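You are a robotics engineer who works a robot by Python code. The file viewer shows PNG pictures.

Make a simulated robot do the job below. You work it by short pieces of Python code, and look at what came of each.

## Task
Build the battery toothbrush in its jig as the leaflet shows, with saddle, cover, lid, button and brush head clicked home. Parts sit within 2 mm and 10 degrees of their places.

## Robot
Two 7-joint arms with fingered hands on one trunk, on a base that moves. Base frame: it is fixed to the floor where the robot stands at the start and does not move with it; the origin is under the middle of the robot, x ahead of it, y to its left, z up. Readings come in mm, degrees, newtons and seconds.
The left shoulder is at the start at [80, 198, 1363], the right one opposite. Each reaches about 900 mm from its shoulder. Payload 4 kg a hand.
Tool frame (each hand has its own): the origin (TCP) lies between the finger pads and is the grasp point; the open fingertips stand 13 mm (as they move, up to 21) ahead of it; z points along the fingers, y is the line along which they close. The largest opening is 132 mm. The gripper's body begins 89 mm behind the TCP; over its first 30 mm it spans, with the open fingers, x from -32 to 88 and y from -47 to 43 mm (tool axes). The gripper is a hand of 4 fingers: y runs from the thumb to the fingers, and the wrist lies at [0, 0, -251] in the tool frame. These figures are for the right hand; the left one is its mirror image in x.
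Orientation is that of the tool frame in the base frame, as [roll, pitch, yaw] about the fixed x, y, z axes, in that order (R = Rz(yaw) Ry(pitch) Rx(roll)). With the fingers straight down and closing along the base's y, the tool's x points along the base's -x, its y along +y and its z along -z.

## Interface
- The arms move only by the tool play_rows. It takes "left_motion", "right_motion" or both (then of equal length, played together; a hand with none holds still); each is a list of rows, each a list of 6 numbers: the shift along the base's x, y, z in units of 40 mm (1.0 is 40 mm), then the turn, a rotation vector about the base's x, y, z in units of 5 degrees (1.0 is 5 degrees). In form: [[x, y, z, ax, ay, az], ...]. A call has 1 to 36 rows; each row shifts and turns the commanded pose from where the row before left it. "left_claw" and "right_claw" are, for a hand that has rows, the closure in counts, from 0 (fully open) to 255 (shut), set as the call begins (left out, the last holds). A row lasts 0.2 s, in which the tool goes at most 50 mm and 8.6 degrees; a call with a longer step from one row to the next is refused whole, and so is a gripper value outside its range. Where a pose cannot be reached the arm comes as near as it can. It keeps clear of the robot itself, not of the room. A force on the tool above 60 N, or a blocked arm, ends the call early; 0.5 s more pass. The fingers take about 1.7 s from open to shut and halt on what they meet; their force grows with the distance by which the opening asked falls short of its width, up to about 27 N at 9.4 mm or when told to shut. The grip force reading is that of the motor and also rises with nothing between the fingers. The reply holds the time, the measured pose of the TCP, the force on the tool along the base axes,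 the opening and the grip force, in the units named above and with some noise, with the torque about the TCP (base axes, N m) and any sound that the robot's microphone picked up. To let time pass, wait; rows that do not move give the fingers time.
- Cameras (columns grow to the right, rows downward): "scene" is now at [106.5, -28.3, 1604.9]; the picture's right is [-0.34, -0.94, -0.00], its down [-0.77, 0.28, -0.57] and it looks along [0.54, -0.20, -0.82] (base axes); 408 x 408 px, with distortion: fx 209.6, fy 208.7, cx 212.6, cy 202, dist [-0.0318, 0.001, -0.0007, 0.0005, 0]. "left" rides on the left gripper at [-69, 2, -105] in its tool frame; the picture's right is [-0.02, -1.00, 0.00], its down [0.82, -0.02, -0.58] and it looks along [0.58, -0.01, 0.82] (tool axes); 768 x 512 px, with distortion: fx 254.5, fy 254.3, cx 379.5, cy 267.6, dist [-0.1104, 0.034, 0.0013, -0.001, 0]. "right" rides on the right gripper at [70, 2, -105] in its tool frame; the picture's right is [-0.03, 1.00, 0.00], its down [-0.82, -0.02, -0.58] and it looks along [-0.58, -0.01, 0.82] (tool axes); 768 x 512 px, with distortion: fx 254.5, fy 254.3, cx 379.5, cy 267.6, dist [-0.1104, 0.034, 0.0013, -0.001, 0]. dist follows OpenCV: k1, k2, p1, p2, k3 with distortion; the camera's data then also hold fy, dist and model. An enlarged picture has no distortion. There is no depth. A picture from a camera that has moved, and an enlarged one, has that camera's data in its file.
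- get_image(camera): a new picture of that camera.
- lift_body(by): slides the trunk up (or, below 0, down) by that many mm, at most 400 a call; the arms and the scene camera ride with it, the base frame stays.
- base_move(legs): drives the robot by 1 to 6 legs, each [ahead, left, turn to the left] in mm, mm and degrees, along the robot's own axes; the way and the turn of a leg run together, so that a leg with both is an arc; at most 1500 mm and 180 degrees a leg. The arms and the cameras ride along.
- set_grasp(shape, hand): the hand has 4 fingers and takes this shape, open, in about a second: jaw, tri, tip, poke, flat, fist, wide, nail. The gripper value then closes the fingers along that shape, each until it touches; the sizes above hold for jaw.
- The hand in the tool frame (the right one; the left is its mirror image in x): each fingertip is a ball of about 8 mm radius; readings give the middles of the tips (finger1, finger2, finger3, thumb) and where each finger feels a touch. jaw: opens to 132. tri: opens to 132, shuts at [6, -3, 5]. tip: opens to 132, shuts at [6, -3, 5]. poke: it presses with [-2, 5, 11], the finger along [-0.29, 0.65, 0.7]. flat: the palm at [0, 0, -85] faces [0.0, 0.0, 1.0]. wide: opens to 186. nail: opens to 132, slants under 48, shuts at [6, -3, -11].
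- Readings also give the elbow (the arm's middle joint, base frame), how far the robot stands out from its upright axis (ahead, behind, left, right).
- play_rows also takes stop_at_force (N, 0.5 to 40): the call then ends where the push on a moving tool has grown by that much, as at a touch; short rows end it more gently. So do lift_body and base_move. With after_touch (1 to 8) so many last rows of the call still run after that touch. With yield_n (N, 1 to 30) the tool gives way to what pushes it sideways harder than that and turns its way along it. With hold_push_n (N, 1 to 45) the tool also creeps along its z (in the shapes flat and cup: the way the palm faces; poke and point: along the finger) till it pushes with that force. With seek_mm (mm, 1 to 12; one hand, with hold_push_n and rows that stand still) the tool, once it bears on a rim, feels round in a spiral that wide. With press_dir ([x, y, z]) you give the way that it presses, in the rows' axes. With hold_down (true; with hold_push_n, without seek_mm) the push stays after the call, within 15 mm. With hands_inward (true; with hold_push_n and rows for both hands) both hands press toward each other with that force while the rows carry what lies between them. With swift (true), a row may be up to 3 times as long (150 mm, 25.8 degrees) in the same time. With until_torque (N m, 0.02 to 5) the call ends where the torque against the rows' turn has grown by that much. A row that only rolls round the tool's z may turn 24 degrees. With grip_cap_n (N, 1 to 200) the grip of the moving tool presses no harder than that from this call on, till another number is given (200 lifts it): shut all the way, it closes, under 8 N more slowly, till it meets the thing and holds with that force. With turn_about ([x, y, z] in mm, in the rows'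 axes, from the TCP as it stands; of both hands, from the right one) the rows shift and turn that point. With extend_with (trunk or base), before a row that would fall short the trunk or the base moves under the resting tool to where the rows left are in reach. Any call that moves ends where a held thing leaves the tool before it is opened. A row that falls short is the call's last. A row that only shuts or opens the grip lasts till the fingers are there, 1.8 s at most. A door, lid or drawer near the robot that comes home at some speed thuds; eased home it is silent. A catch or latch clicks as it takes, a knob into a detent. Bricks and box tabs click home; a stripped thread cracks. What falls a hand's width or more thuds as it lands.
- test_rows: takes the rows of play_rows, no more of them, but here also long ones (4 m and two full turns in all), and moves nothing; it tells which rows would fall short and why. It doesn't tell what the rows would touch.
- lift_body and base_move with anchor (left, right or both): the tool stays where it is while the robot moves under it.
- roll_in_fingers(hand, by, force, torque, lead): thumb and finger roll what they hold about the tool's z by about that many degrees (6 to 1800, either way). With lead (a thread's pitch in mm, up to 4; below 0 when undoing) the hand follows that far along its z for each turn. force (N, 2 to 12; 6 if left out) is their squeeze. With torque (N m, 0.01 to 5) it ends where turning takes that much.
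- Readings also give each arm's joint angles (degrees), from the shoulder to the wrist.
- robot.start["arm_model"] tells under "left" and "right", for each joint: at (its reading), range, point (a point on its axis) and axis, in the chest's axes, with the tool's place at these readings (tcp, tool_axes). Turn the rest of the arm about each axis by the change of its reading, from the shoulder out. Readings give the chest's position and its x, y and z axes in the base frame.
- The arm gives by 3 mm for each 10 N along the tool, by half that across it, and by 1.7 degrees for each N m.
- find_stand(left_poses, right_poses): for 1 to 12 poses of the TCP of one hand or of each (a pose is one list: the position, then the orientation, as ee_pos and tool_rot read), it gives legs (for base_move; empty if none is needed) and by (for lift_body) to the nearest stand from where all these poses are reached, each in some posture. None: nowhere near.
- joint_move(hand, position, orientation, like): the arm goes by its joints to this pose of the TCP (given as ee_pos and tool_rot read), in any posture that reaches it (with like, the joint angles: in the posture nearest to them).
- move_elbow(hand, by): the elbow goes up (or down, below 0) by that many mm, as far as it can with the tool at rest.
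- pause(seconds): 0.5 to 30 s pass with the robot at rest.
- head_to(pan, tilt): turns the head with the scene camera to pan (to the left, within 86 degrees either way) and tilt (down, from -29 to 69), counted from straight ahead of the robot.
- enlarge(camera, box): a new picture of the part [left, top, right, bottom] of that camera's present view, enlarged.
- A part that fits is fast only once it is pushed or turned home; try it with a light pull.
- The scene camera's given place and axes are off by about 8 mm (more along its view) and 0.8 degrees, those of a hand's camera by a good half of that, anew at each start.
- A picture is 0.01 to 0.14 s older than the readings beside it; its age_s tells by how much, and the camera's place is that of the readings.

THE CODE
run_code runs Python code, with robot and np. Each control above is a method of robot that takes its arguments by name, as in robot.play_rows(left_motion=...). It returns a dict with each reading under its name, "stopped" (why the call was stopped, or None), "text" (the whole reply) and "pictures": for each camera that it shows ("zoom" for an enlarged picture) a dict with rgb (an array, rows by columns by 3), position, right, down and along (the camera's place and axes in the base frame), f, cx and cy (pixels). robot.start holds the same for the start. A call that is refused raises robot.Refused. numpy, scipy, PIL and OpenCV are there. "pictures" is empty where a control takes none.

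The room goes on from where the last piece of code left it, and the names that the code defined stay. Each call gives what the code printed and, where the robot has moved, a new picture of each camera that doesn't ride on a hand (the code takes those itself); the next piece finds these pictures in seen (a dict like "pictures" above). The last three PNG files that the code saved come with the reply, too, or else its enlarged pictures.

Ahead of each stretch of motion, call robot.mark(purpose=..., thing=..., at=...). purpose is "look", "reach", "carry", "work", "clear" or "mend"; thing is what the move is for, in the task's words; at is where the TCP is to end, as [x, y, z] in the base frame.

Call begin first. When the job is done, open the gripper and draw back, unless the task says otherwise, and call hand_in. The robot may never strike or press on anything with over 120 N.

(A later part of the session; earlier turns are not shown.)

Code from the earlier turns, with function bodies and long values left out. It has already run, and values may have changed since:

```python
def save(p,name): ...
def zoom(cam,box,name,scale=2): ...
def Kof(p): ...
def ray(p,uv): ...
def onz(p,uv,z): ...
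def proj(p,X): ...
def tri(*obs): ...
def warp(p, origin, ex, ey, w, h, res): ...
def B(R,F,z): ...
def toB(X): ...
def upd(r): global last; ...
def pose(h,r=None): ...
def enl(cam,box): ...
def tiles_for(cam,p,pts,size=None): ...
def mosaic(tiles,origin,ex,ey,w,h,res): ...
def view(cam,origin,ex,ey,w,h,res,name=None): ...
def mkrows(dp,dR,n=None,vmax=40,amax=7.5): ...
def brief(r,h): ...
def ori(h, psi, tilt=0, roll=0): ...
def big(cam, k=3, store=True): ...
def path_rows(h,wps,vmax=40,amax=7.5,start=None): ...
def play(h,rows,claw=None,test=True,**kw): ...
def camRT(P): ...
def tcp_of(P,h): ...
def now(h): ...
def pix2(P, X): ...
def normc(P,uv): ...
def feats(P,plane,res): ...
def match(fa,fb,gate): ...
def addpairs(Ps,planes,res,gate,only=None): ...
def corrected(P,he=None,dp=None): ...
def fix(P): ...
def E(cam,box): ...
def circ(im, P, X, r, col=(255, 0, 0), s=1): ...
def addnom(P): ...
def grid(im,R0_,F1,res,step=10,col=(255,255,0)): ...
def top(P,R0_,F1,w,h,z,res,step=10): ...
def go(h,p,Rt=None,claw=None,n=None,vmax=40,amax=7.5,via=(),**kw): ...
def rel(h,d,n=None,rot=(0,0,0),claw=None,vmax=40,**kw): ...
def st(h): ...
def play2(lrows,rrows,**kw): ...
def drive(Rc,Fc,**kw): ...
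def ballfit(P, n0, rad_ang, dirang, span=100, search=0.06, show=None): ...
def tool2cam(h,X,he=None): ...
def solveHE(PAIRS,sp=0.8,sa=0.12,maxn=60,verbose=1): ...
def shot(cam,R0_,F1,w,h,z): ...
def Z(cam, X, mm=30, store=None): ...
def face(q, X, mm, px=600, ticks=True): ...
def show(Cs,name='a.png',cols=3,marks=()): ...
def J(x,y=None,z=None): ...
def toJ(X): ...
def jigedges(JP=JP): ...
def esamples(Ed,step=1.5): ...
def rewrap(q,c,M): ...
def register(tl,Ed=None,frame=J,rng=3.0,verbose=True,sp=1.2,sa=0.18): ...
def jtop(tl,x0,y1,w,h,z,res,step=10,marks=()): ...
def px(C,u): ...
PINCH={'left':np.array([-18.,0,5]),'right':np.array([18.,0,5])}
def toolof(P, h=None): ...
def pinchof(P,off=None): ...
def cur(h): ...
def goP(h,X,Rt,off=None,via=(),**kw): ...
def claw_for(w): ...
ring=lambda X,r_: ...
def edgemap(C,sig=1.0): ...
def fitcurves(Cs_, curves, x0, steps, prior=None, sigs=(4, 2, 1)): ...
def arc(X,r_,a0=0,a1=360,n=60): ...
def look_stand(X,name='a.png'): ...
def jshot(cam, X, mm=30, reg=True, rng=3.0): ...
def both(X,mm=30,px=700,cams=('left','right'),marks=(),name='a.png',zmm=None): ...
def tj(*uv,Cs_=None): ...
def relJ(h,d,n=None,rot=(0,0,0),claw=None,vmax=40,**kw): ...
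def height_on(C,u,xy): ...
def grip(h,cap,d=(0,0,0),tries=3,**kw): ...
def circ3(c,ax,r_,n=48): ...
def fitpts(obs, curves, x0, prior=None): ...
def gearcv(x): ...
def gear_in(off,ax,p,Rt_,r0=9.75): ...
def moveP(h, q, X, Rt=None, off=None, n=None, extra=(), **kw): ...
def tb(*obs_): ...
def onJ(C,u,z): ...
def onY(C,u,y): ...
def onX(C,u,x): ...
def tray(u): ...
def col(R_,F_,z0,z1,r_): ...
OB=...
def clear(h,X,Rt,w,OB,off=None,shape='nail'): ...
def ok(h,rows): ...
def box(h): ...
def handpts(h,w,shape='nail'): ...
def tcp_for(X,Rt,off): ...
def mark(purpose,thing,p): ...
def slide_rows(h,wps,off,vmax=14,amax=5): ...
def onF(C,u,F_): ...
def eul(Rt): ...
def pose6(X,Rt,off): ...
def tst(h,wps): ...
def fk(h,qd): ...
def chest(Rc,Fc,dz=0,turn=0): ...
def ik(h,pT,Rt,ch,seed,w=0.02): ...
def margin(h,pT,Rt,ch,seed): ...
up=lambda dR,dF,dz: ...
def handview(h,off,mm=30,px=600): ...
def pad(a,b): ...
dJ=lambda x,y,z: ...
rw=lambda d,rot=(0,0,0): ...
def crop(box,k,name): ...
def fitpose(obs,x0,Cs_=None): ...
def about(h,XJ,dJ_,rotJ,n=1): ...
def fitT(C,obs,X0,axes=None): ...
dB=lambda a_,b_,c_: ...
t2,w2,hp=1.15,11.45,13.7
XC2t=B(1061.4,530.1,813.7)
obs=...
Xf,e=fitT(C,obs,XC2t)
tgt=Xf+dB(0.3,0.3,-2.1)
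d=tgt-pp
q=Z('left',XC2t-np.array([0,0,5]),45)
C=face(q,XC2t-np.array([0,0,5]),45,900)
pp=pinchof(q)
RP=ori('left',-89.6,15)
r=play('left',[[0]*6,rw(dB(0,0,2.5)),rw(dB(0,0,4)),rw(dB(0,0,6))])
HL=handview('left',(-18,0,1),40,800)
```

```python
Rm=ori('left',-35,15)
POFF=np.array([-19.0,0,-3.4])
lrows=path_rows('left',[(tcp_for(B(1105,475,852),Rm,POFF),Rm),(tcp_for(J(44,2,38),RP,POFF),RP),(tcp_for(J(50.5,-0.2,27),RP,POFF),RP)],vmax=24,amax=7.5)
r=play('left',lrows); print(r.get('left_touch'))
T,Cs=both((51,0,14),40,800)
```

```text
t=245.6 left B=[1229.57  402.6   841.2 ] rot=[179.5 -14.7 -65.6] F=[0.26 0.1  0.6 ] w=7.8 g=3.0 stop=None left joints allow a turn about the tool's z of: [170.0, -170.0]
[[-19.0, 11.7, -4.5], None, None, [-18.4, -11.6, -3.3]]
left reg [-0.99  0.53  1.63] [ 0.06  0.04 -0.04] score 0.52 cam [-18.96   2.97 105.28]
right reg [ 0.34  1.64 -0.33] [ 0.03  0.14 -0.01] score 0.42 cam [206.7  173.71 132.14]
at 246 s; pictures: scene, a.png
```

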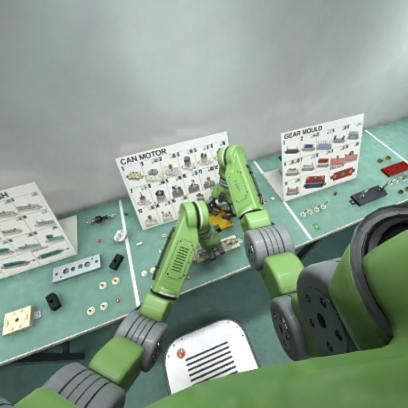

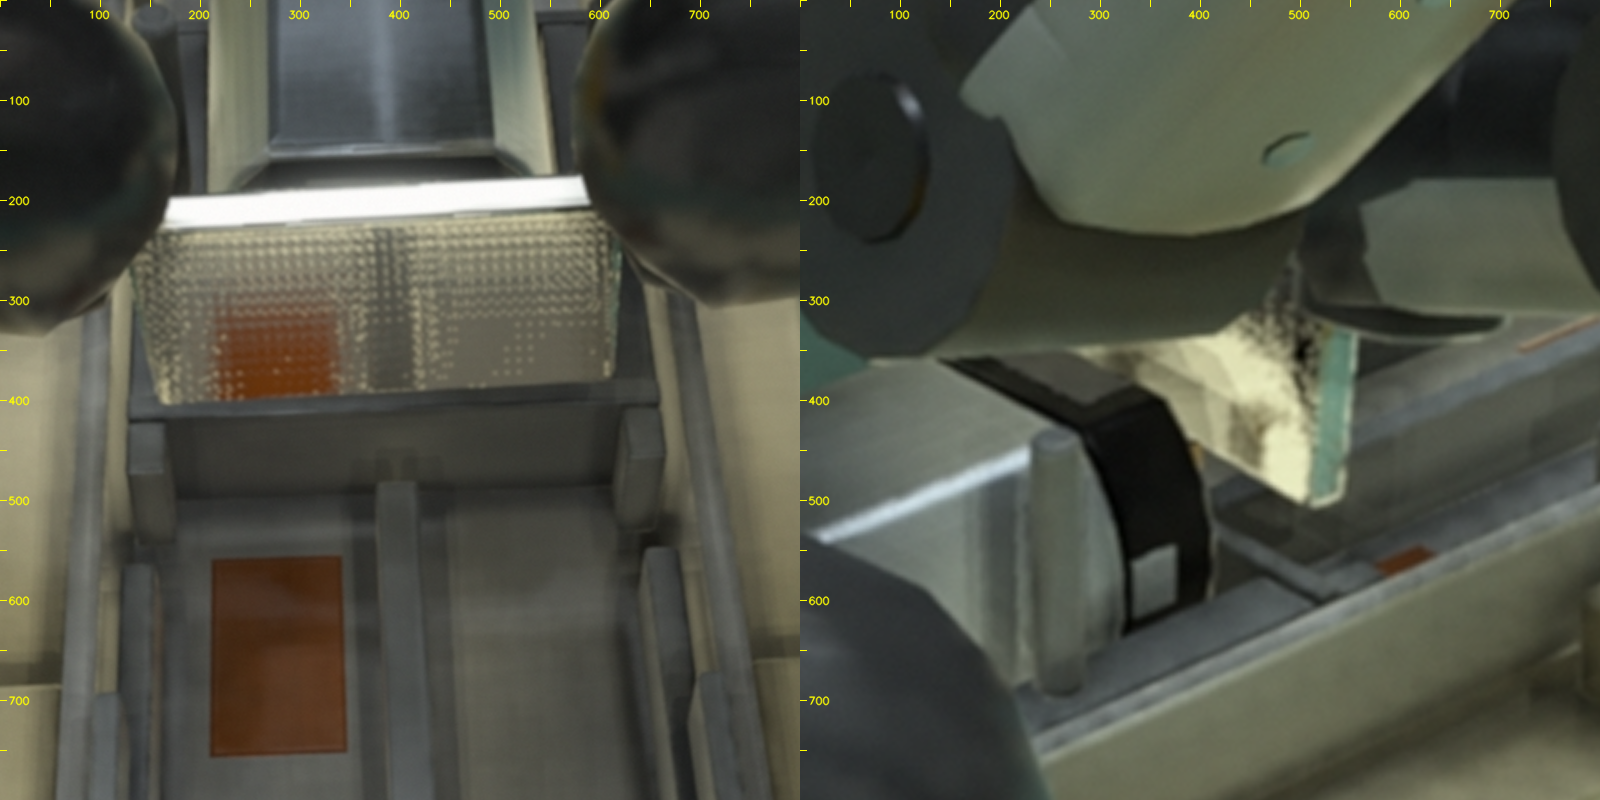

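```python
obs=[(0,(-t2,w2,0),(158,406)),(0,(-t2,-w2,0),(612,378)),(0,(-t2,0,hp),(378,219)),(0,(t2,0,hp),(377,185)),(0,(-t2,w2,hp-2.0),(131,258)),(0,(-t2,-w2,hp-2.0),(624,232)),
     (1,(t2,w2,0),(510,508)),(1,(-t2,w2,0),(543,496)),(1,(t2,w2,9.6),(526,335)),(1,(-t2,w2,9.6),(559,328))]
print(fitpose(obs,[51,0,14,0,0,0]))
print('block +y rear inner',tj((163,472),(563,560)))
for z_ in (9.8,):
    print('blocks',[onJ(Cs[0],u,z_) for u in [(163,472),(165,421),(630,458),(624,408)]])
    print('wall rear edge',[onJ(Cs[0],u,z_) for u in [(170,419),(400,411),(620,405)]])
print('divider end',[onJ(Cs[0],u,8.15) for u in [(377,483),(416,482)]])
print('wall foot',[onJ(Cs[0],u,2.0) for u in [(180,499),(610,486)]])
```

```text
(array([53.05,  0.47, 13.77, -2.1 , -3.2 , -0.63]), np.float64(3.77))
block +y rear inner (array([50.58, 11.94,  9.43]), [0.31, 0.31])
blocks [array([50.07, 12.13,  9.8 ]), array([53.33, 12.09,  9.8 ]), array([ 49.94, -11.79,   9.8 ]), array([ 53.16, -11.81,   9.8 ])]
wall rear edge [array([53.45, 11.83,  9.8 ]), array([53.46, -0.13,  9.8 ]), array([ 53.37, -11.62,   9.8 ])]
divider end [array([50.09,  1.2 ,  8.15]), array([50.07, -0.82,  8.15])]
wall foot [array([53.85, 11.91,  2.  ]), array([ 53.72, -11.7 ,   2.  ])]
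at 246 s; pictures: none, as the robot has not moved
```

```python
rows=about('left',(53.05,0.47,13.77),(-0.8,-0.37,-2.8),(1.8,2.8,0.5),2)
r=play('left',rows); print(r.get('left_touch'))
T,Cs=both((52,0,13),36,800)
```

```text
t=246.2 left B=[1229.17  402.45  836.5 ] rot=[-178.4  -11.9  -65.7] F=[0.45 0.02 0.5 ] w=7.8 g=3.1 stop=None left joints allow a turn about the tool's z of: [180.0, -170.0]
[[-19.1, 10.8, -3.9], None, None, [-19.4, -12.8, -3.0]]
left reg [ 0.43 -0.1   1.72] [-0.09  0.18 -0.01] score 0.55 cam [-14.87  -0.21 106.71]
right reg [-0.75  0.91 -0.61] [ 0.07  0.09 -0.01] score 0.42 cam [205.74 172.81 131.96]
at 246 s; pictures: scene, a.png
```

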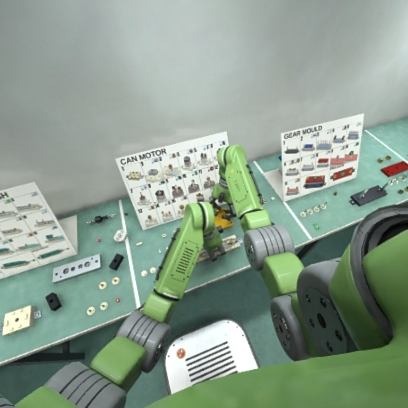

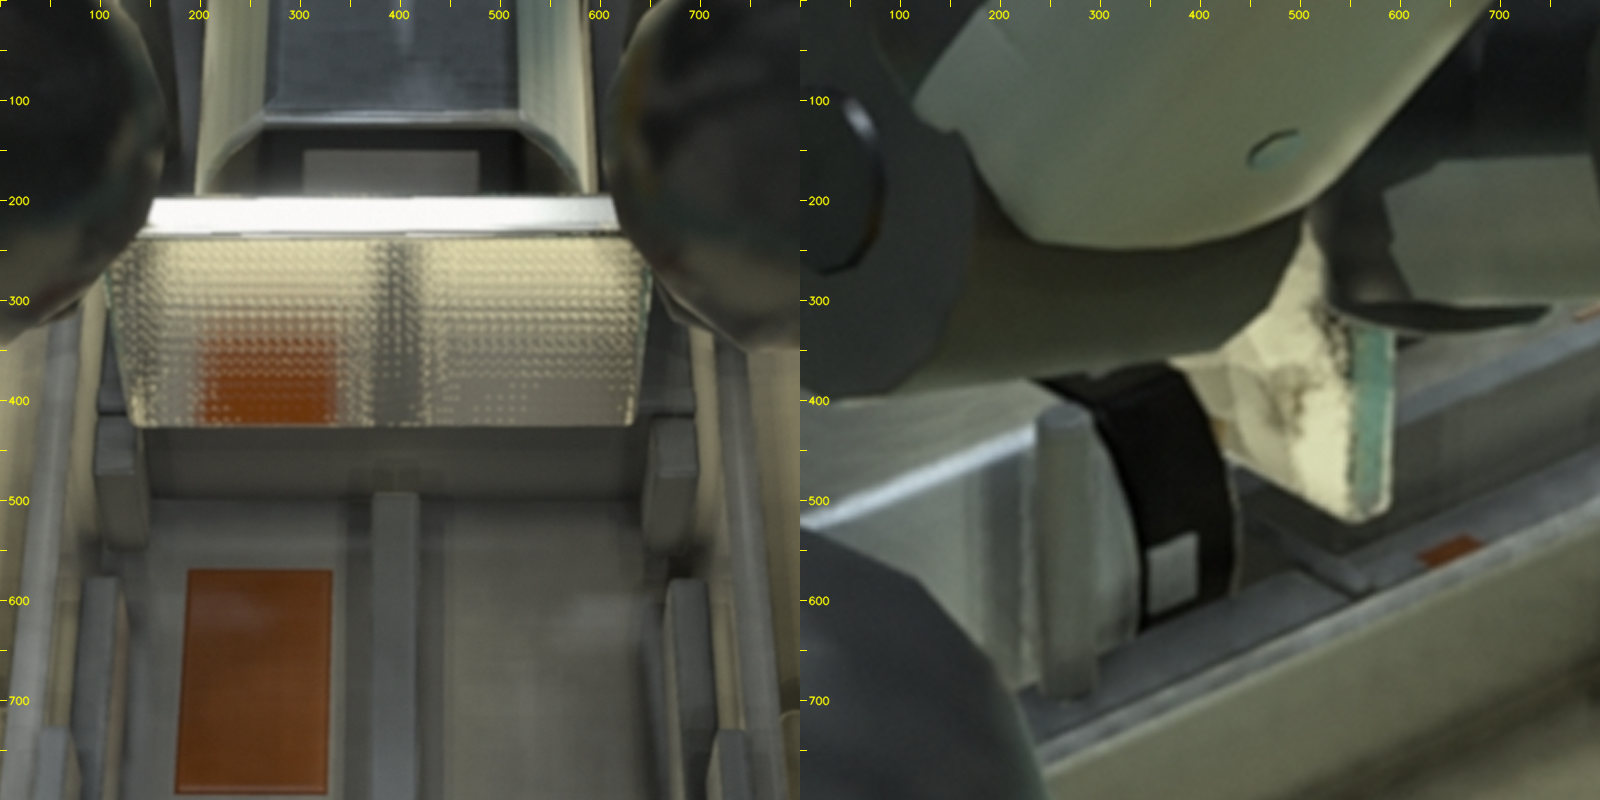

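```python
obs=[(0,(-t2,w2,0),(131,428)),(0,(-t2,-w2,0),(633,426)),(0,(-t2,0,hp),(380,235)),(0,(t2,0,hp),(380,195)),(0,(-t2,w2,hp-2.0),(106,270)),(0,(-t2,-w2,hp-2.0),(652,270)),
     (1,(t2,w2,0),(552,526)),(1,(-t2,w2,0),(590,512)),(1,(t2,w2,9.6),(556,333)),(1,(-t2,w2,9.6),(595,327))]
print(fitpose(obs,[51,0,11,0,0,0]))
print('block +y rear inner',tj((135,473),(583,536)))
for z_ in (9.8,):
    print('blocks',[onJ(Cs[0],u,z_) for u in [(135,473),(139,417),(659,473),(654,418)]])
print('divider end',[onJ(Cs[0],u,8.15) for u in [(373,492),(417,492)]])
print('wall foot',[onJ(Cs[0],u,2.0) for u in [(160,500),(630,500)]])
print('wall +y end',tj((139,415),(543,559)))
```

```text
(array([52.51,  0.66, 11.85, -0.57, -0.66, -0.67]), np.float64(3.53))
block +y rear inner (array([50.58, 11.54,  9.92]), [0.69, 0.69])
blocks [array([50.13, 12.06,  9.8 ]), array([53.25, 12.07,  9.8 ]), array([ 50.2 , -11.84,   9.8 ]), array([ 53.27, -11.78,   9.8 ])]
divider end [array([50.21,  1.22,  8.15]), array([50.22, -0.81,  8.15])]
wall foot [array([53.77, 11.72,  2.  ]), array([ 53.85, -11.27,   2.  ])]
wall +y end (array([53.53, 11.74, 10.02]), [0.42, 0.42])
at 246 s; pictures: none, as the robot has not moved
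```

```python
rows=[rw(dJ(-0.5,-0.65,-0.5))]+[rw(dJ(0,0,-1.25))]*8
r=play('left',rows,stop_at_force=2.8); print(r.get('left_touch'))
T,Cs=both((52,0,9),36,800)
```

```text
t=248.3 left B=[1229.62  401.48  827.9 ] rot=[-178.4  -11.9  -65.6] F=[-0.16 -0.37  1.3 ] w=7.8 g=2.7 stop=None left joints allow a turn about the tool's z of: [180.0, -170.0]
[[-19.0, 10.8, -4.1], None, None, [-19.0, -11.7, -3.0]]
left reg [-1.3  -0.1   1.24] [ 0.02  0.06 -0.06] score 0.57 cam [-15.41  -1.21  96.71]
right reg [-0.51  0.95 -0.56] [0.09 0.13 0.  ] score 0.39 cam [205.71 172.97 132.  ]
at 249 s; pictures: scene, a.png
```

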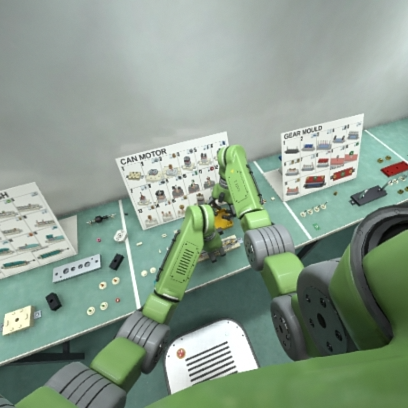

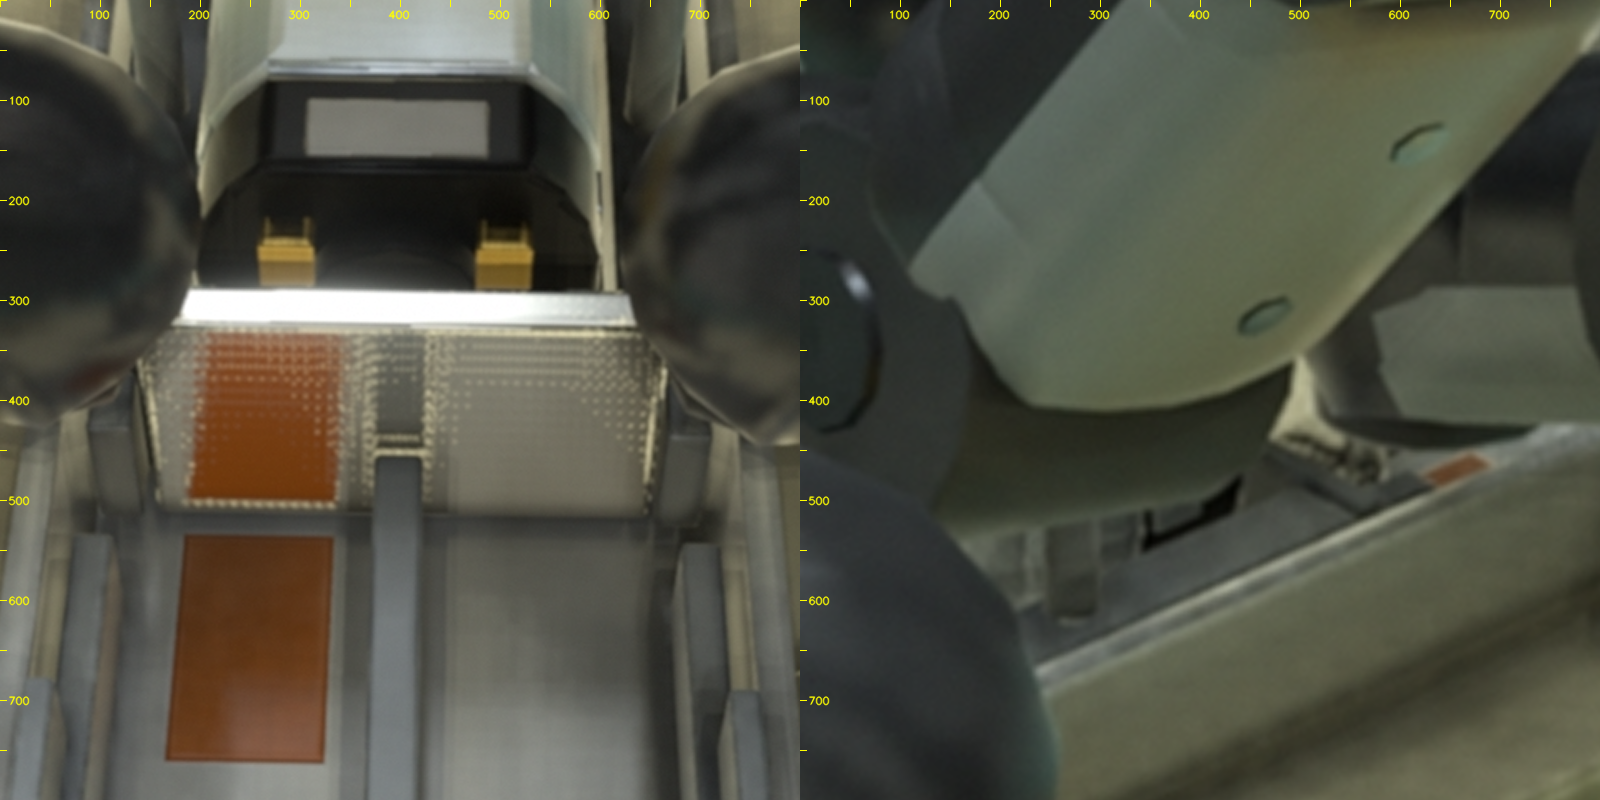

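```python
RO=ori('left',-22,10)
pO=J(-50,-205,132)-RO.apply((-69,2,-105)); print(toJ(pO),toB(pO))
mark('clear','contact',pO)
r=play('left',[[0]*6,[0]*6,rw((0,0,1.0))],claw=claw_for(23),grip_cap_n=200)
p0,R0=now('left')
r=play('left',path_rows('left',[(p0+dJ(-2,0,14),R0),(p0+dJ(-25,-40,28),ori('left',-62,11)),(pO,RO)],vmax=24,amax=8))
T,Cs=both((28,0,9),70,800)
XK=B(1460,520,810)
qa=Z('scene',XK,200); A1=face(qa,XK,200,800)
qb=Z('left',XK,200); A2=face(qb,XK,200,800)
show([A1,A2],'s1.png',2)
```

```text
[ -18.45 -124.77   40.58] [1140.6   276.98  853.88]
t=250.7 left B=[1230.16  401.46  829.1 ] rot=[-178.4  -12.   -65.7] F=[ 0.79  0.31 -0.4 ] w=22.5 g=0.1 stop=None left joints allow a turn about the tool's z of: [180.0, -170.0]
t=253.5 left B=[1139.28  276.66  852.7 ] rot=[179.7 -10.    2. ] F=[ 0.27 -0.12  0.1 ] w=22.5 g=0.0 stop=None left joints allow a turn about the tool's z of: [260.0, -100.0]
left reg [1.56 0.92 1.32] [-0.14 -0.09 -0.15] score 0.6 cam [ -54.07 -198.13  124.97]
right reg [-0.76  0.45 -0.4 ] [ 0.18  0.11 -0.06] score 0.51 cam [205.28 172.55 132.07]
at 254 s; pictures: scene, a.png, s1.png
```

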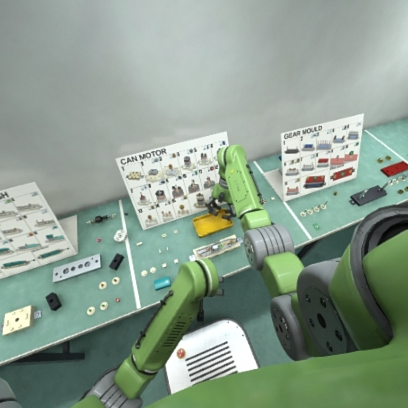

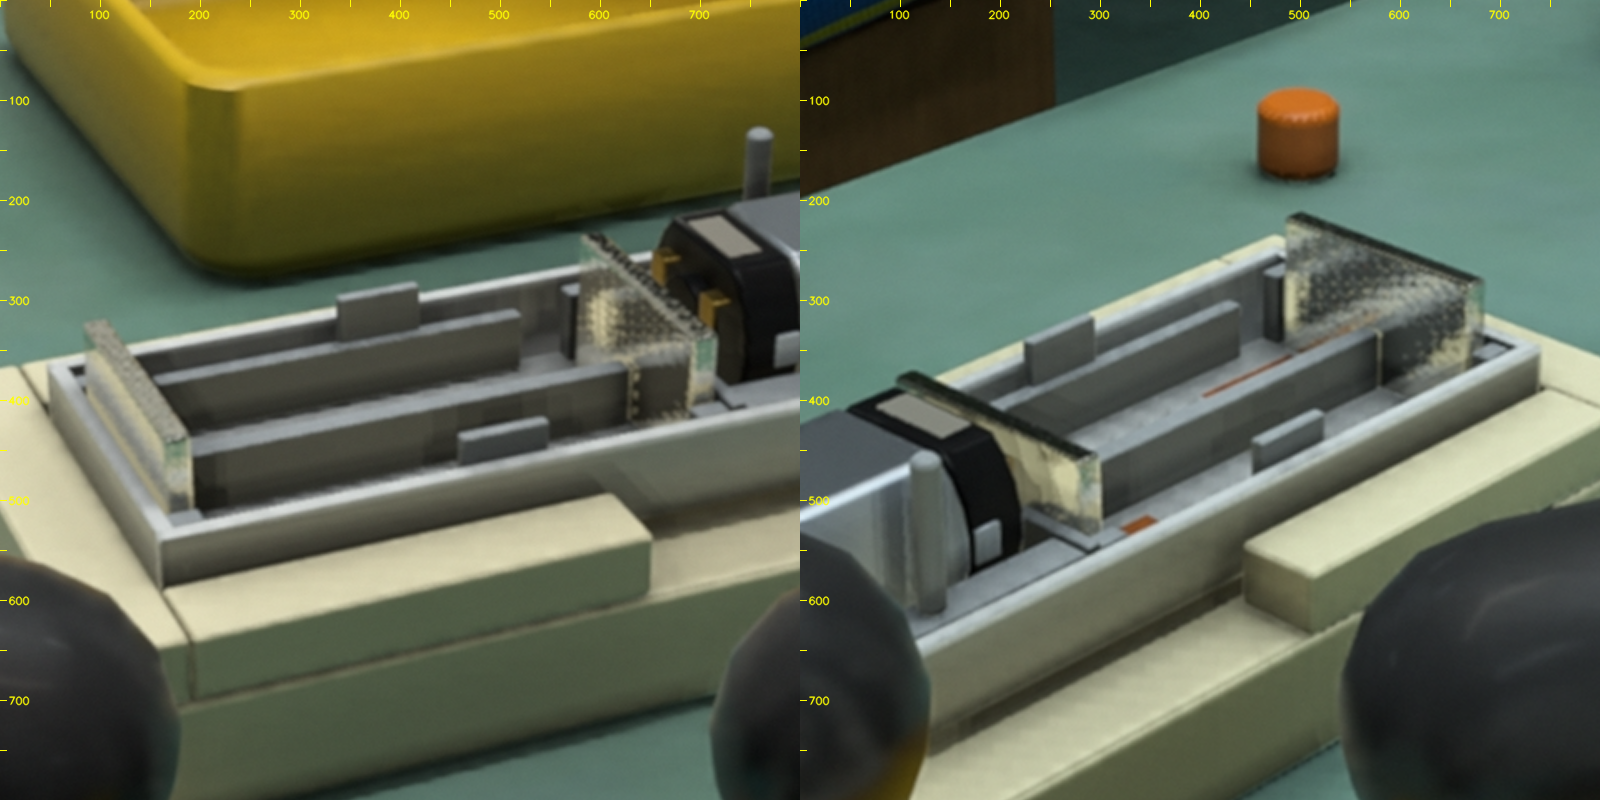

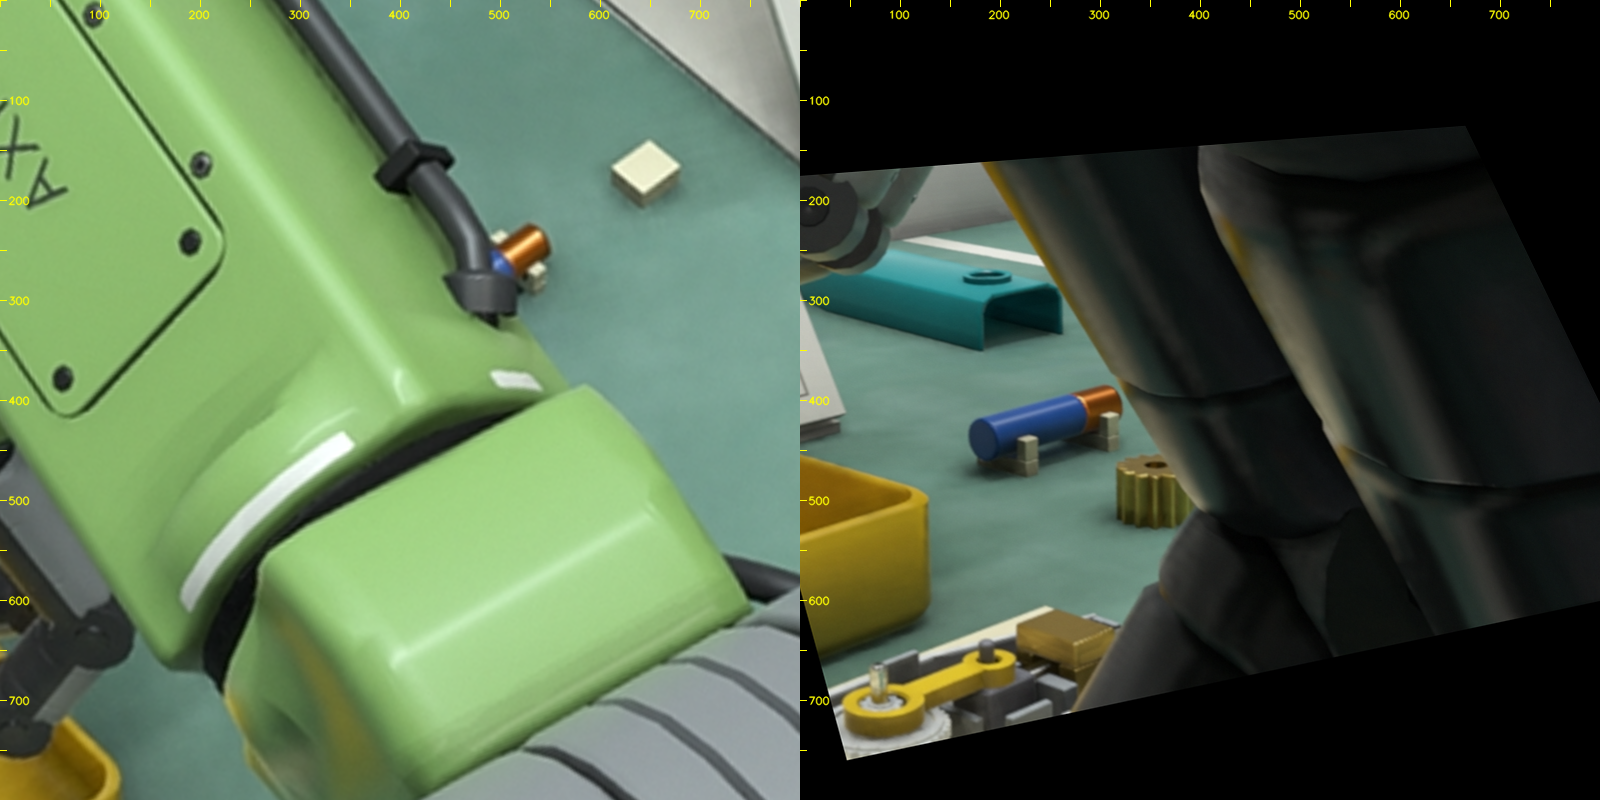

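```python
print('rear plate front top',tj((106,320),(669,285)),tj((187,434),(487,216)))
print('front plate rear top',tj((582,235),(303,453)),tj((697,338),(116,371)))
g=onz(A2,(356,528),800); print('gear foot',toB(g),height_on(A2,(356,476),g[:2]))
s1=onz(A2,(230,475),800); s2=onz(A2,(311,451),800); print('stands',toB(s1),toB(s2),height_on(A2,(230,438),s1[:2]))
print('cell end',onF(A2,(185,438),535),onF(A2,(312,400),535))
print('leaflet corner',toB(onz(A2,(43,432),800)))
print('cover',toB(onz(A2,(183,350),800)),toB(onz(A2,(262,333),800)))
print('cell B end',toB(onz(A1,(540,236),809)))
OBc={'gear':col(1413,485,800,806,10),'leaf':np.array([B(R_,580+(z_-800)*0.577,z_) for R_ in range(1340,1406,5) for z_ in range(800,1000,5)])}
print(type(OB['leaf']),np.shape(OB['leaf']),np.shape(OB['arm']), OB['arm'] if np.size(OB['arm'])<30 else '')
```

```text
rear plate front top (array([ 5.04, 11.11, 16.05]), [0.0, 0.0]) (array([  4.98, -11.  ,  16.11]), [0.0, 0.0])
front plate rear top (array([50.65, 11.09, 16.09]), [0.17, 0.17]) (array([ 50.86, -11.2 ,  15.9 ]), [0.13, 0.13])
gear foot [1401.02  479.92  800.  ] 811.7820148151369
stands [1409.77  528.71  800.  ] [1436.86  528.47  800.  ] 809.0709392662321
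cell end [1401.59  535.    809.62] [1444.08  535.    810.37]
leaflet corner [1403.74  591.16  800.  ]
cover [1487.76  631.27  800.  ] [1519.22  629.88  800.  ]
cell B end [1521.98  536.22  809.  ]
<class 'list'> (1200, 4) (107, 4)
at 254 s; pictures: none, as the robot has not moved
```

```python
RK=ori('right',90,0)
XA=B(1418,535.5,809.3)
mark('reach','cell',tcp_for(XA,RK,PINCH['right']))
Rm=ori('right',100,4)
r=play('right',path_rows('right',[(tcp_for(B(1395,528,850),Rm,PINCH['right']),Rm),(tcp_for(XA+np.array([0,0,12]),RK,PINCH['right']),RK)],vmax=22,amax=7.5))
XAc=B(1423.5,535.5,809.3)
q=Z('right',XAc,64); C=face(q,XAc,64,900); pp=pinchof(q); print(toB(pp))
q2=Z('left',XAc,80); C2=face(q2,XAc,80,900)
show([C,C2],'a.png',2,marks=[pp,np.array([pp[0],pp[1],809.3])])
```

```text
t=255.4 right B=[1400.33  536.45  817.9 ] rot=[179.8   0.  -66.1] F=[-0.44 -0.24  0.4 ] w=16.2 g=0.1 stop=None right joints allow a turn about the tool's z of: [230.0, -120.0]
[1418.91  534.88  821.35]
at 255 s; pictures: scene, a.png
```

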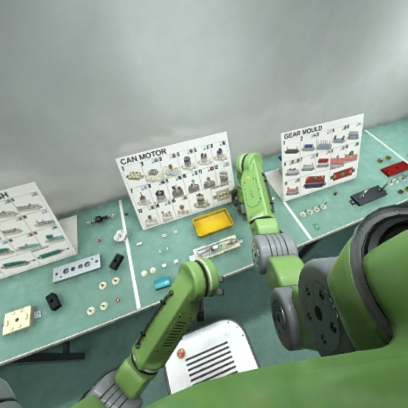

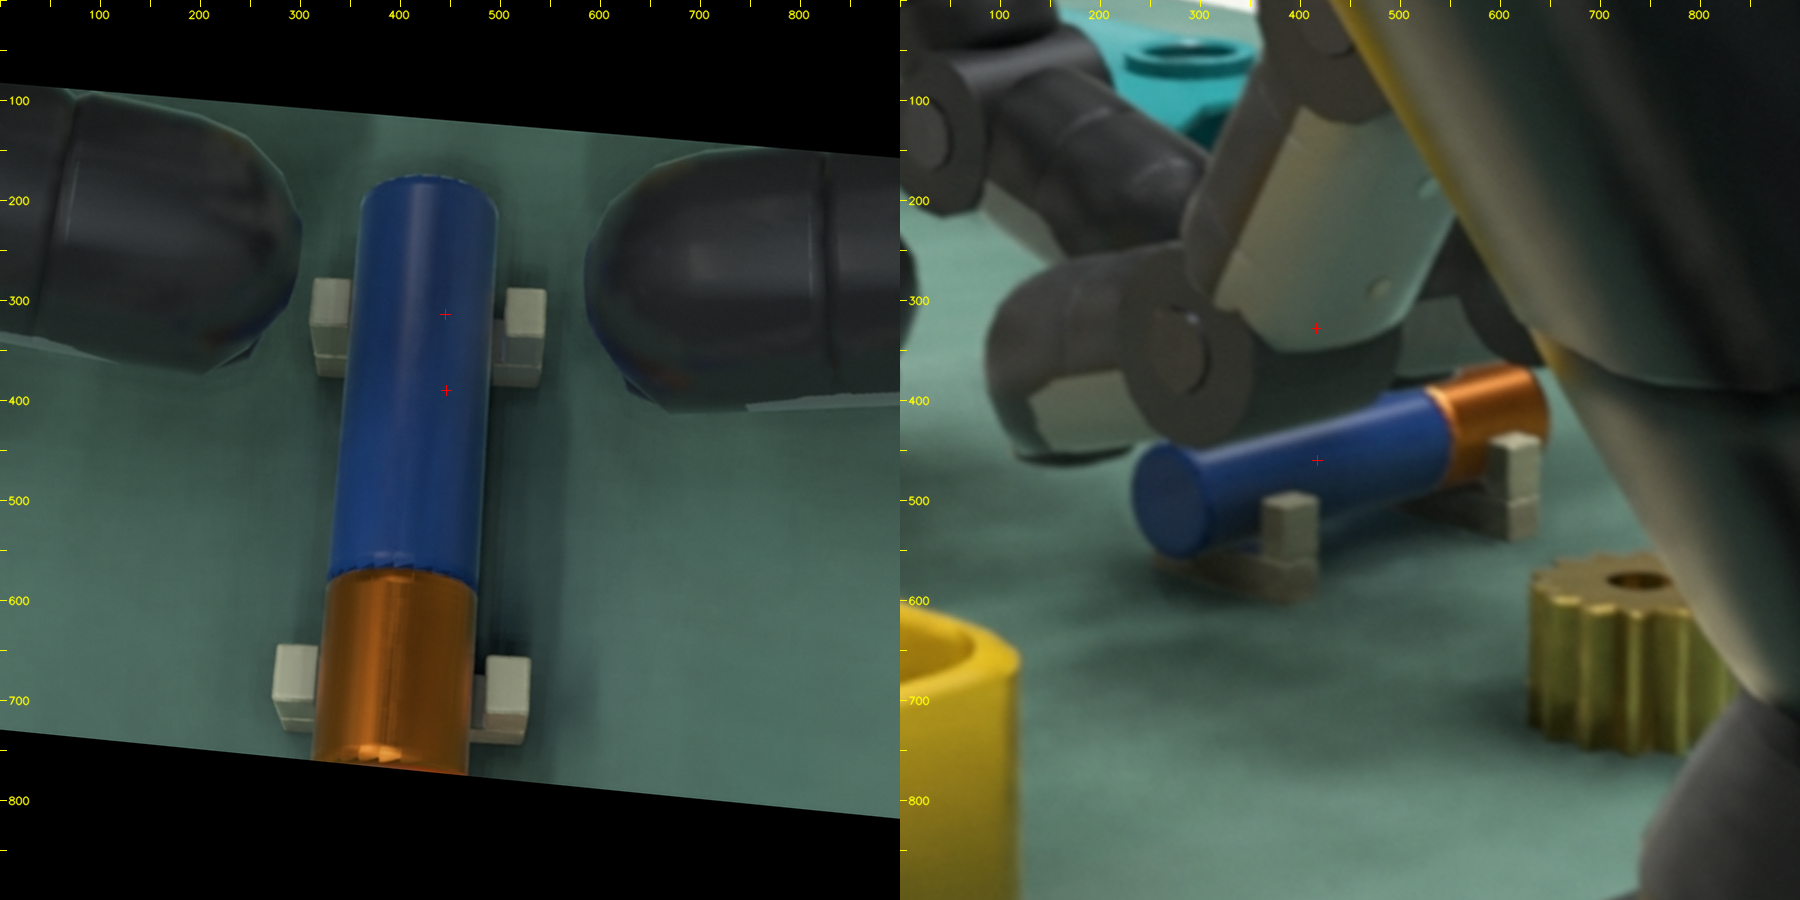

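```python
za=809.3
a1,a2,b1,b2=[toB(onz(C,u,za)) for u in [(357,245),(495,255),(319,695),(472,706)]]
print(a1,a2,b1,b2,np.linalg.norm(a1-a2),np.linalg.norm(b1-b2))
print('posts',[toB(onz(C,u,809.2)) for u in [(331,302),(526,312),(295,668),(508,684),(331,326),(526,337)]])
print('end',toB(onz(C,(428,174),za+5.25)))
m1=(a1+a2)/2; m2=(b1+b2)/2; print(np.degrees(np.arctan2(m2[1]-m1[1],m2[0]-m1[0])))
print('left cam: end centre',onF(C2,(268,500),m1[1]), 'posts',toB(onz(C2,(395,603),800)),height_on(C2,(395,502),onz(C2,(395,603),800)[:2]))
st('right')
```

```text
[1407.48  527.41  809.3 ] [1407.59  537.75  809.3 ] [1441.95  528.04  809.3 ] [1441.97  538.35  809.3 ] 10.341875182068788 10.303262734568406
posts [array([1412.33,  525.93,  809.2 ]), array([1412.12,  540.32,  809.2 ]), array([1440.18,  526.23,  809.2 ]), array([1440.25,  540.66,  809.2 ]), array([1414.3 ,  526.12,  809.2 ]), array([1414.17,  540.43,  809.2 ])]
end [1404.18  532.54  814.55]
1.0194618760357659
left cam: end centre [1399.24  532.58  810.06] posts [1408.95  527.11  800.  ] 809.0877148738082
right TCP [1400.9   534.85  818.67] psi,tilt,roll [90.09  0.07  0.19]
at 255 s; pictures: none, as the robot has not moved
```

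```python
Xt=B(1420.0,532.8,808.7); d=Xt-pp; print(toB(pp+d)-toB(pp))
r=play('right',[rw(d*np.array([1,1,0.3]),(0,0,0.9)),rw(d*np.array([0,0,0.3])),rw(d*np.array([0,0,0.25])),rw(d*np.array([0,0,0.15]))],stop_at_force=4)
XAc=B(1426,532.9,809.3)
q=Z('right',XAc,60); C=face(q,XAc,60,900); pp=pinchof(q); print(toB(pp))
q2=Z('left',XAc,60); C2=face(q2,XAc,60,900)
show([C,C2],'a.png',2,marks=[pp])
```

```text
[  1.09  -2.08 -12.65]
t=256.5 right B=[1402.36  533.36  806.2 ] rot=[179.8   0.  -65.1] F=[-1.83 -0.18  0.5 ] w=16.2 g=0.0 stop=None right joints allow a turn about the tool's z of: [230.0, -120.0]
[1419.74  533.2   809.55]
at 257 s; pictures: scene, a.png
```

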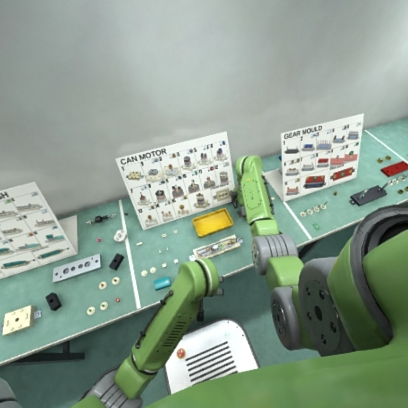

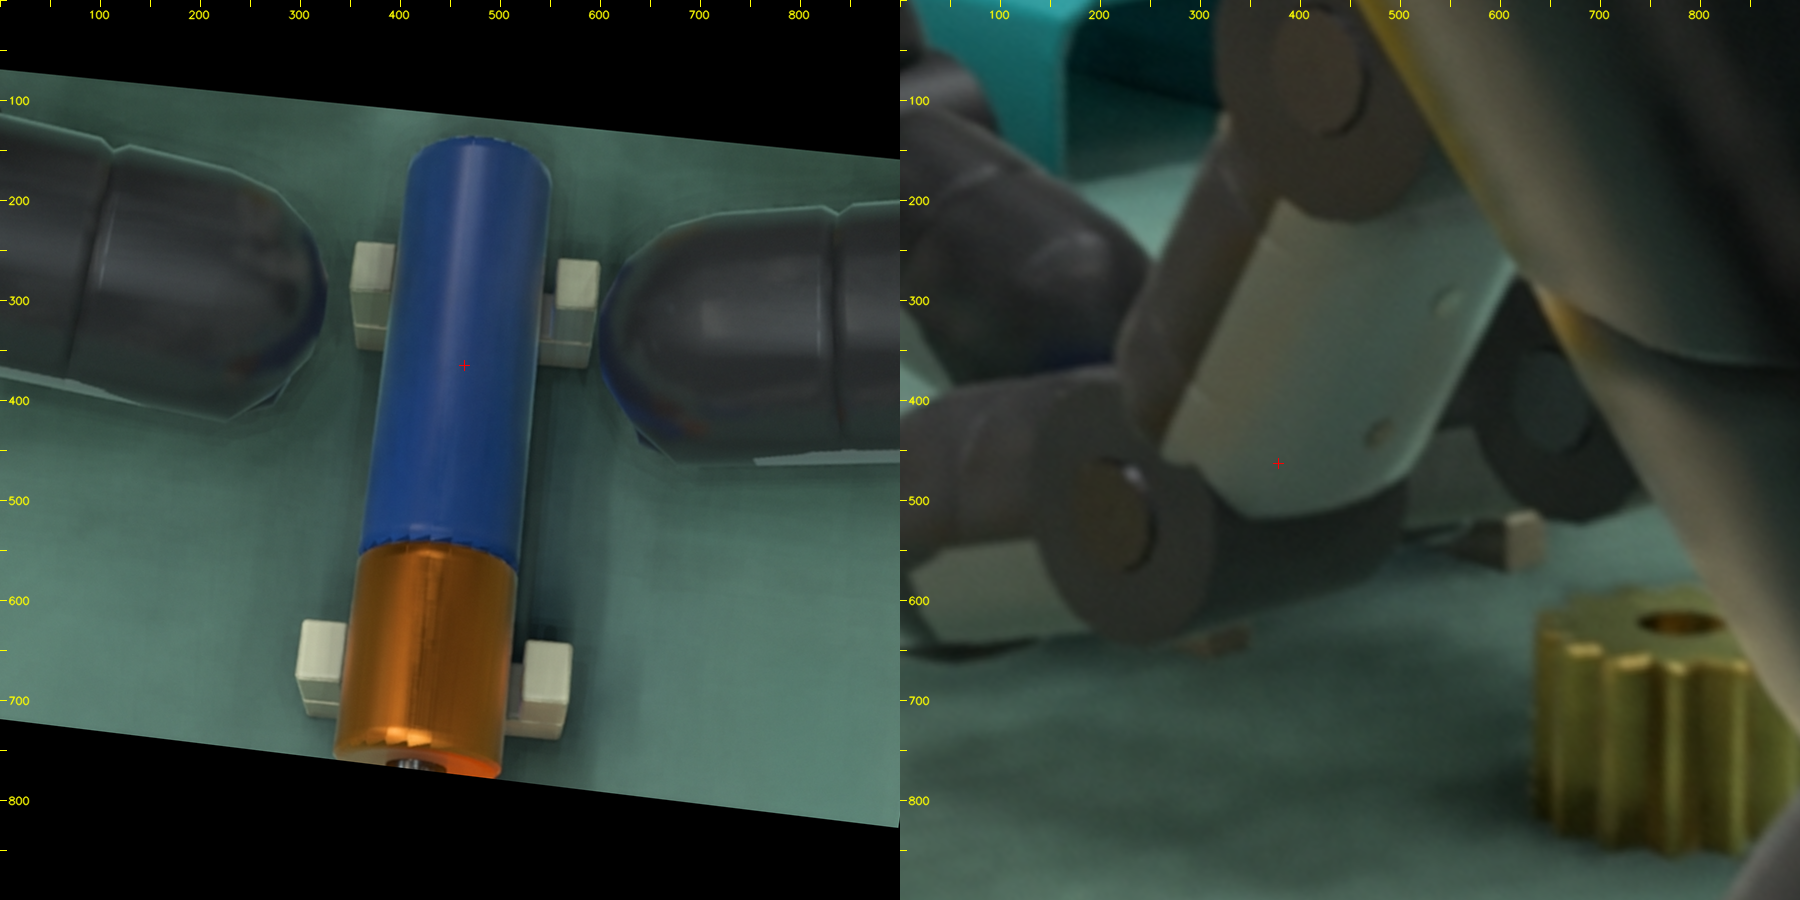

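```python
r=play('right',[rw((0,0,-0.6))]+[[0]*6]*5,claw=255,grip_cap_n=7)
print(r['right_fingertips'],r.get('right_touch'))
assert r['right_grip_force']>2.5 and r.get('right_touch')
mark('carry','cell',tcp_for(J(22,6.4,10),ori('right',90.8,0),PINCH['right']))
r=play('right',[rw((0,0,3)),rw((0,0,6)),rw((0,0,8))])
print(r['right_fingertips'],r.get('right_touch'))
p,Rr=now('right'); Xp=p+Rr.apply((24,0,-3))
q=Z('right',Xp,66); C=face(q,Xp,66,900); pp=pinchof(q); print(toB(pp))
q2=Z('left',Xp,66); C2=face(q2,Xp,66,900)
show([C,C2],'a.png',2,marks=[pp])
```

```text
t=259.0 right B=[1401.23  534.52  805.7 ] rot=[179.8   0.  -65.1] F=[1.95 0.45 0.9 ] w=2.4 g=7.0 stop=None right joints allow a turn about the tool's z of: [230.0, -120.0]
[[17.4, 10.8, -11.5], [-17.3, 5.7, -12.1], [-17.9, -6.3, -12.6], [17.6, -9.5, -11.3]] [[17.1, 6.3, -5.2], None, None, [15.7, -6.1, -4.1]]
t=260.1 right B=[1400.84  533.16  821.3 ] rot=[179.9   0.  -65.1] F=[-0.74  0.55 -0.4 ] w=1.7 g=6.7 stop=None right joints allow a turn about the tool's z of: [230.0, -120.0]
[[17.4, 10.8, -11.5], [-17.3, 5.7, -12.1], [-17.9, -6.3, -12.6], [17.6, -9.5, -11.3]] [[16.8, 4.5, -4.1], None, None, [18.4, -3.8, -4.4]]
[1418.31  532.96  824.74]
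at 260 s; pictures: scene, a.png
```

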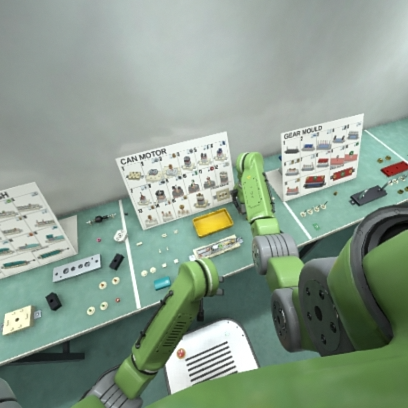

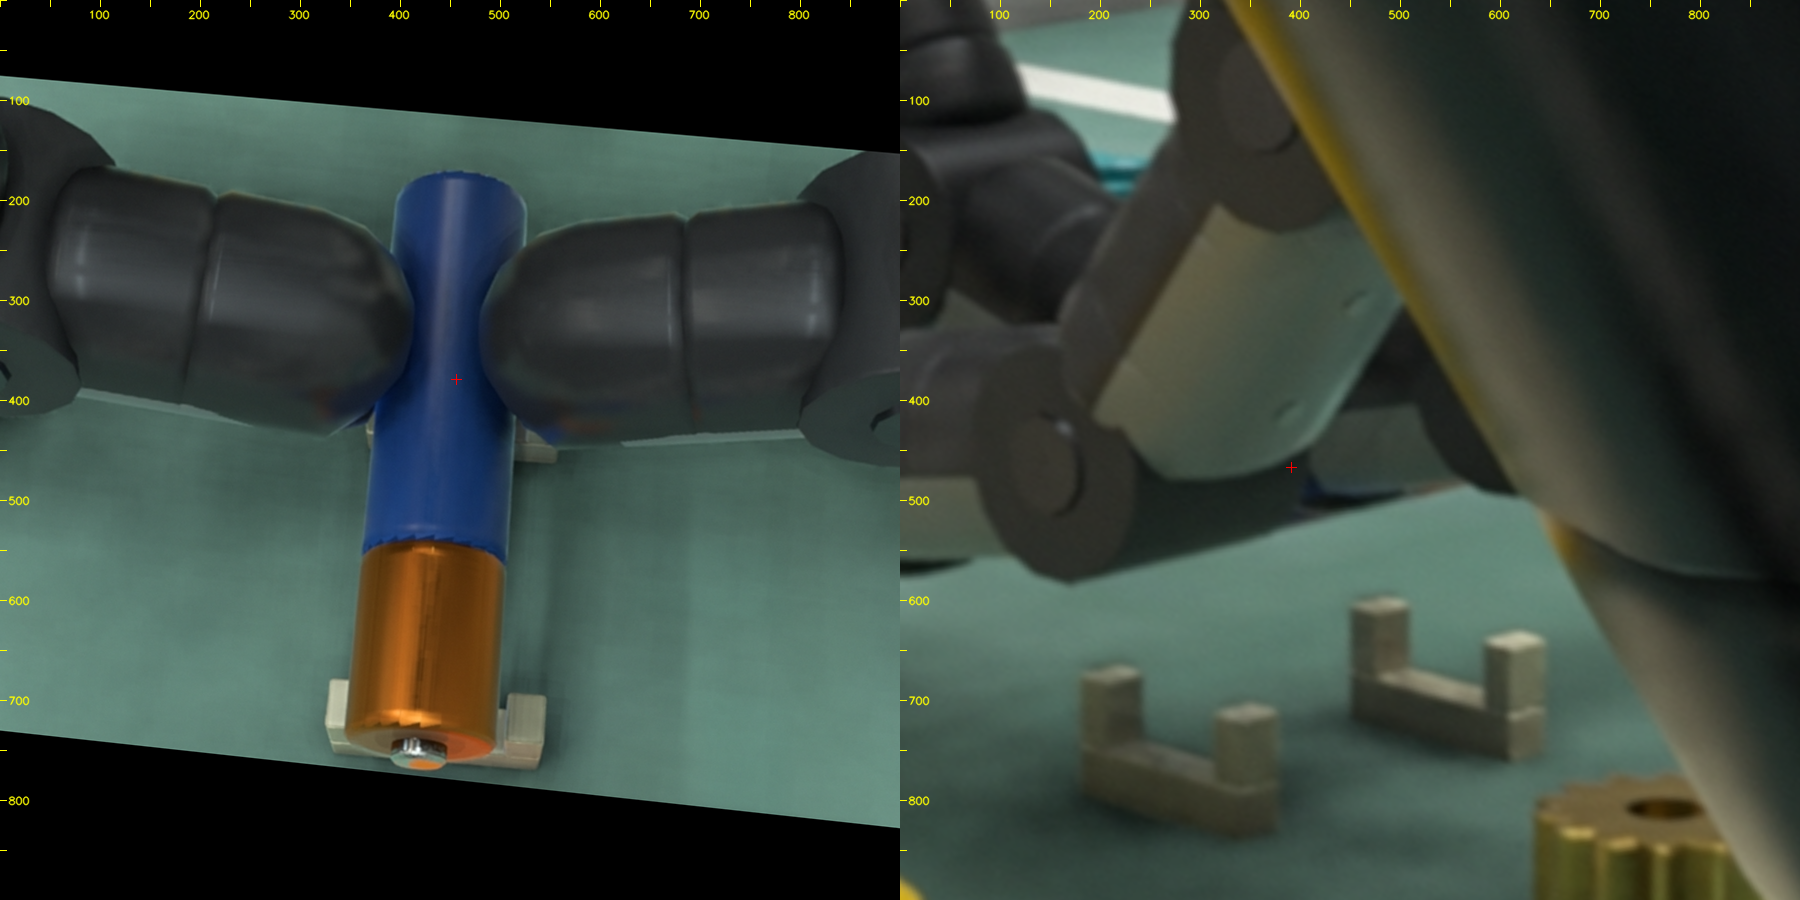

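```python
pT,RT=toolof(q)
zax=pinchof(q,np.array([18,0,-3.4]))[2]
e1=RT.inv().apply(onz(C,(460,171),zax+5.15)-pT); e2=RT.inv().apply(onz(C,(419,762),zax)-pT); e3=RT.inv().apply(onz(C,(422,722),zax+5.15)-pT)
s_=[RT.inv().apply(onz(C,u,zax)-pT) for u in [(395,210),(527,218),(349,700),(499,708)]]
print(e1,e2,e3,s_)
KOFF=np.array([(e1[0]+e2[0])/2,(s_[0][1]+s_[1][1]+s_[2][1]+s_[3][1])/4,-3.4]); print(KOFF)
RK=ori('right',90.8,0)
r=play('right',path_rows('right',[(tcp_for(B(1385,510,856),RK,KOFF),RK),(tcp_for(J(42,16,42),RK,KOFF),RK),(tcp_for(J(27.9,6.3,23),RK,KOFF),RK)],vmax=30))
print(r.get('right_touch'))
T,Cs=both((28,6,16),64,900)
```

```text
[ 3.41  0.86 -8.54] [47.22  0.19 -3.43] [45.79  0.03 -8.57] [array([ 3.93,  5.91, -3.38]), array([ 3.84, -4.48, -3.39]), array([43.37,  5.31, -3.42]), array([43.11, -4.9 , -3.43])]
[25.31  0.46 -3.4 ]
t=262.8 right B=[1159.9   409.26  834.6 ] rot=[179.9  -0.2 -65.2] F=[-0.01  0.22  0.3 ] w=1.3 g=7.1 stop=None right joints allow a turn about the tool's z of: [220.0, -150.0]
[[22.0, 5.4, -4.1], None, None, [20.4, -4.2, -3.8]]
left reg [-0.07  0.22  0.94] [ 0.29  0.2  -0.24] score 0.53 cam [ -54.79 -199.03  125.09]
right reg [-0.95  1.76  1.1 ] [ 0.04 -0.08 -0.04] score 0.27 cam [ 71.61  12.16 128.62]
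at 263 s; pictures: scene, a.png
```

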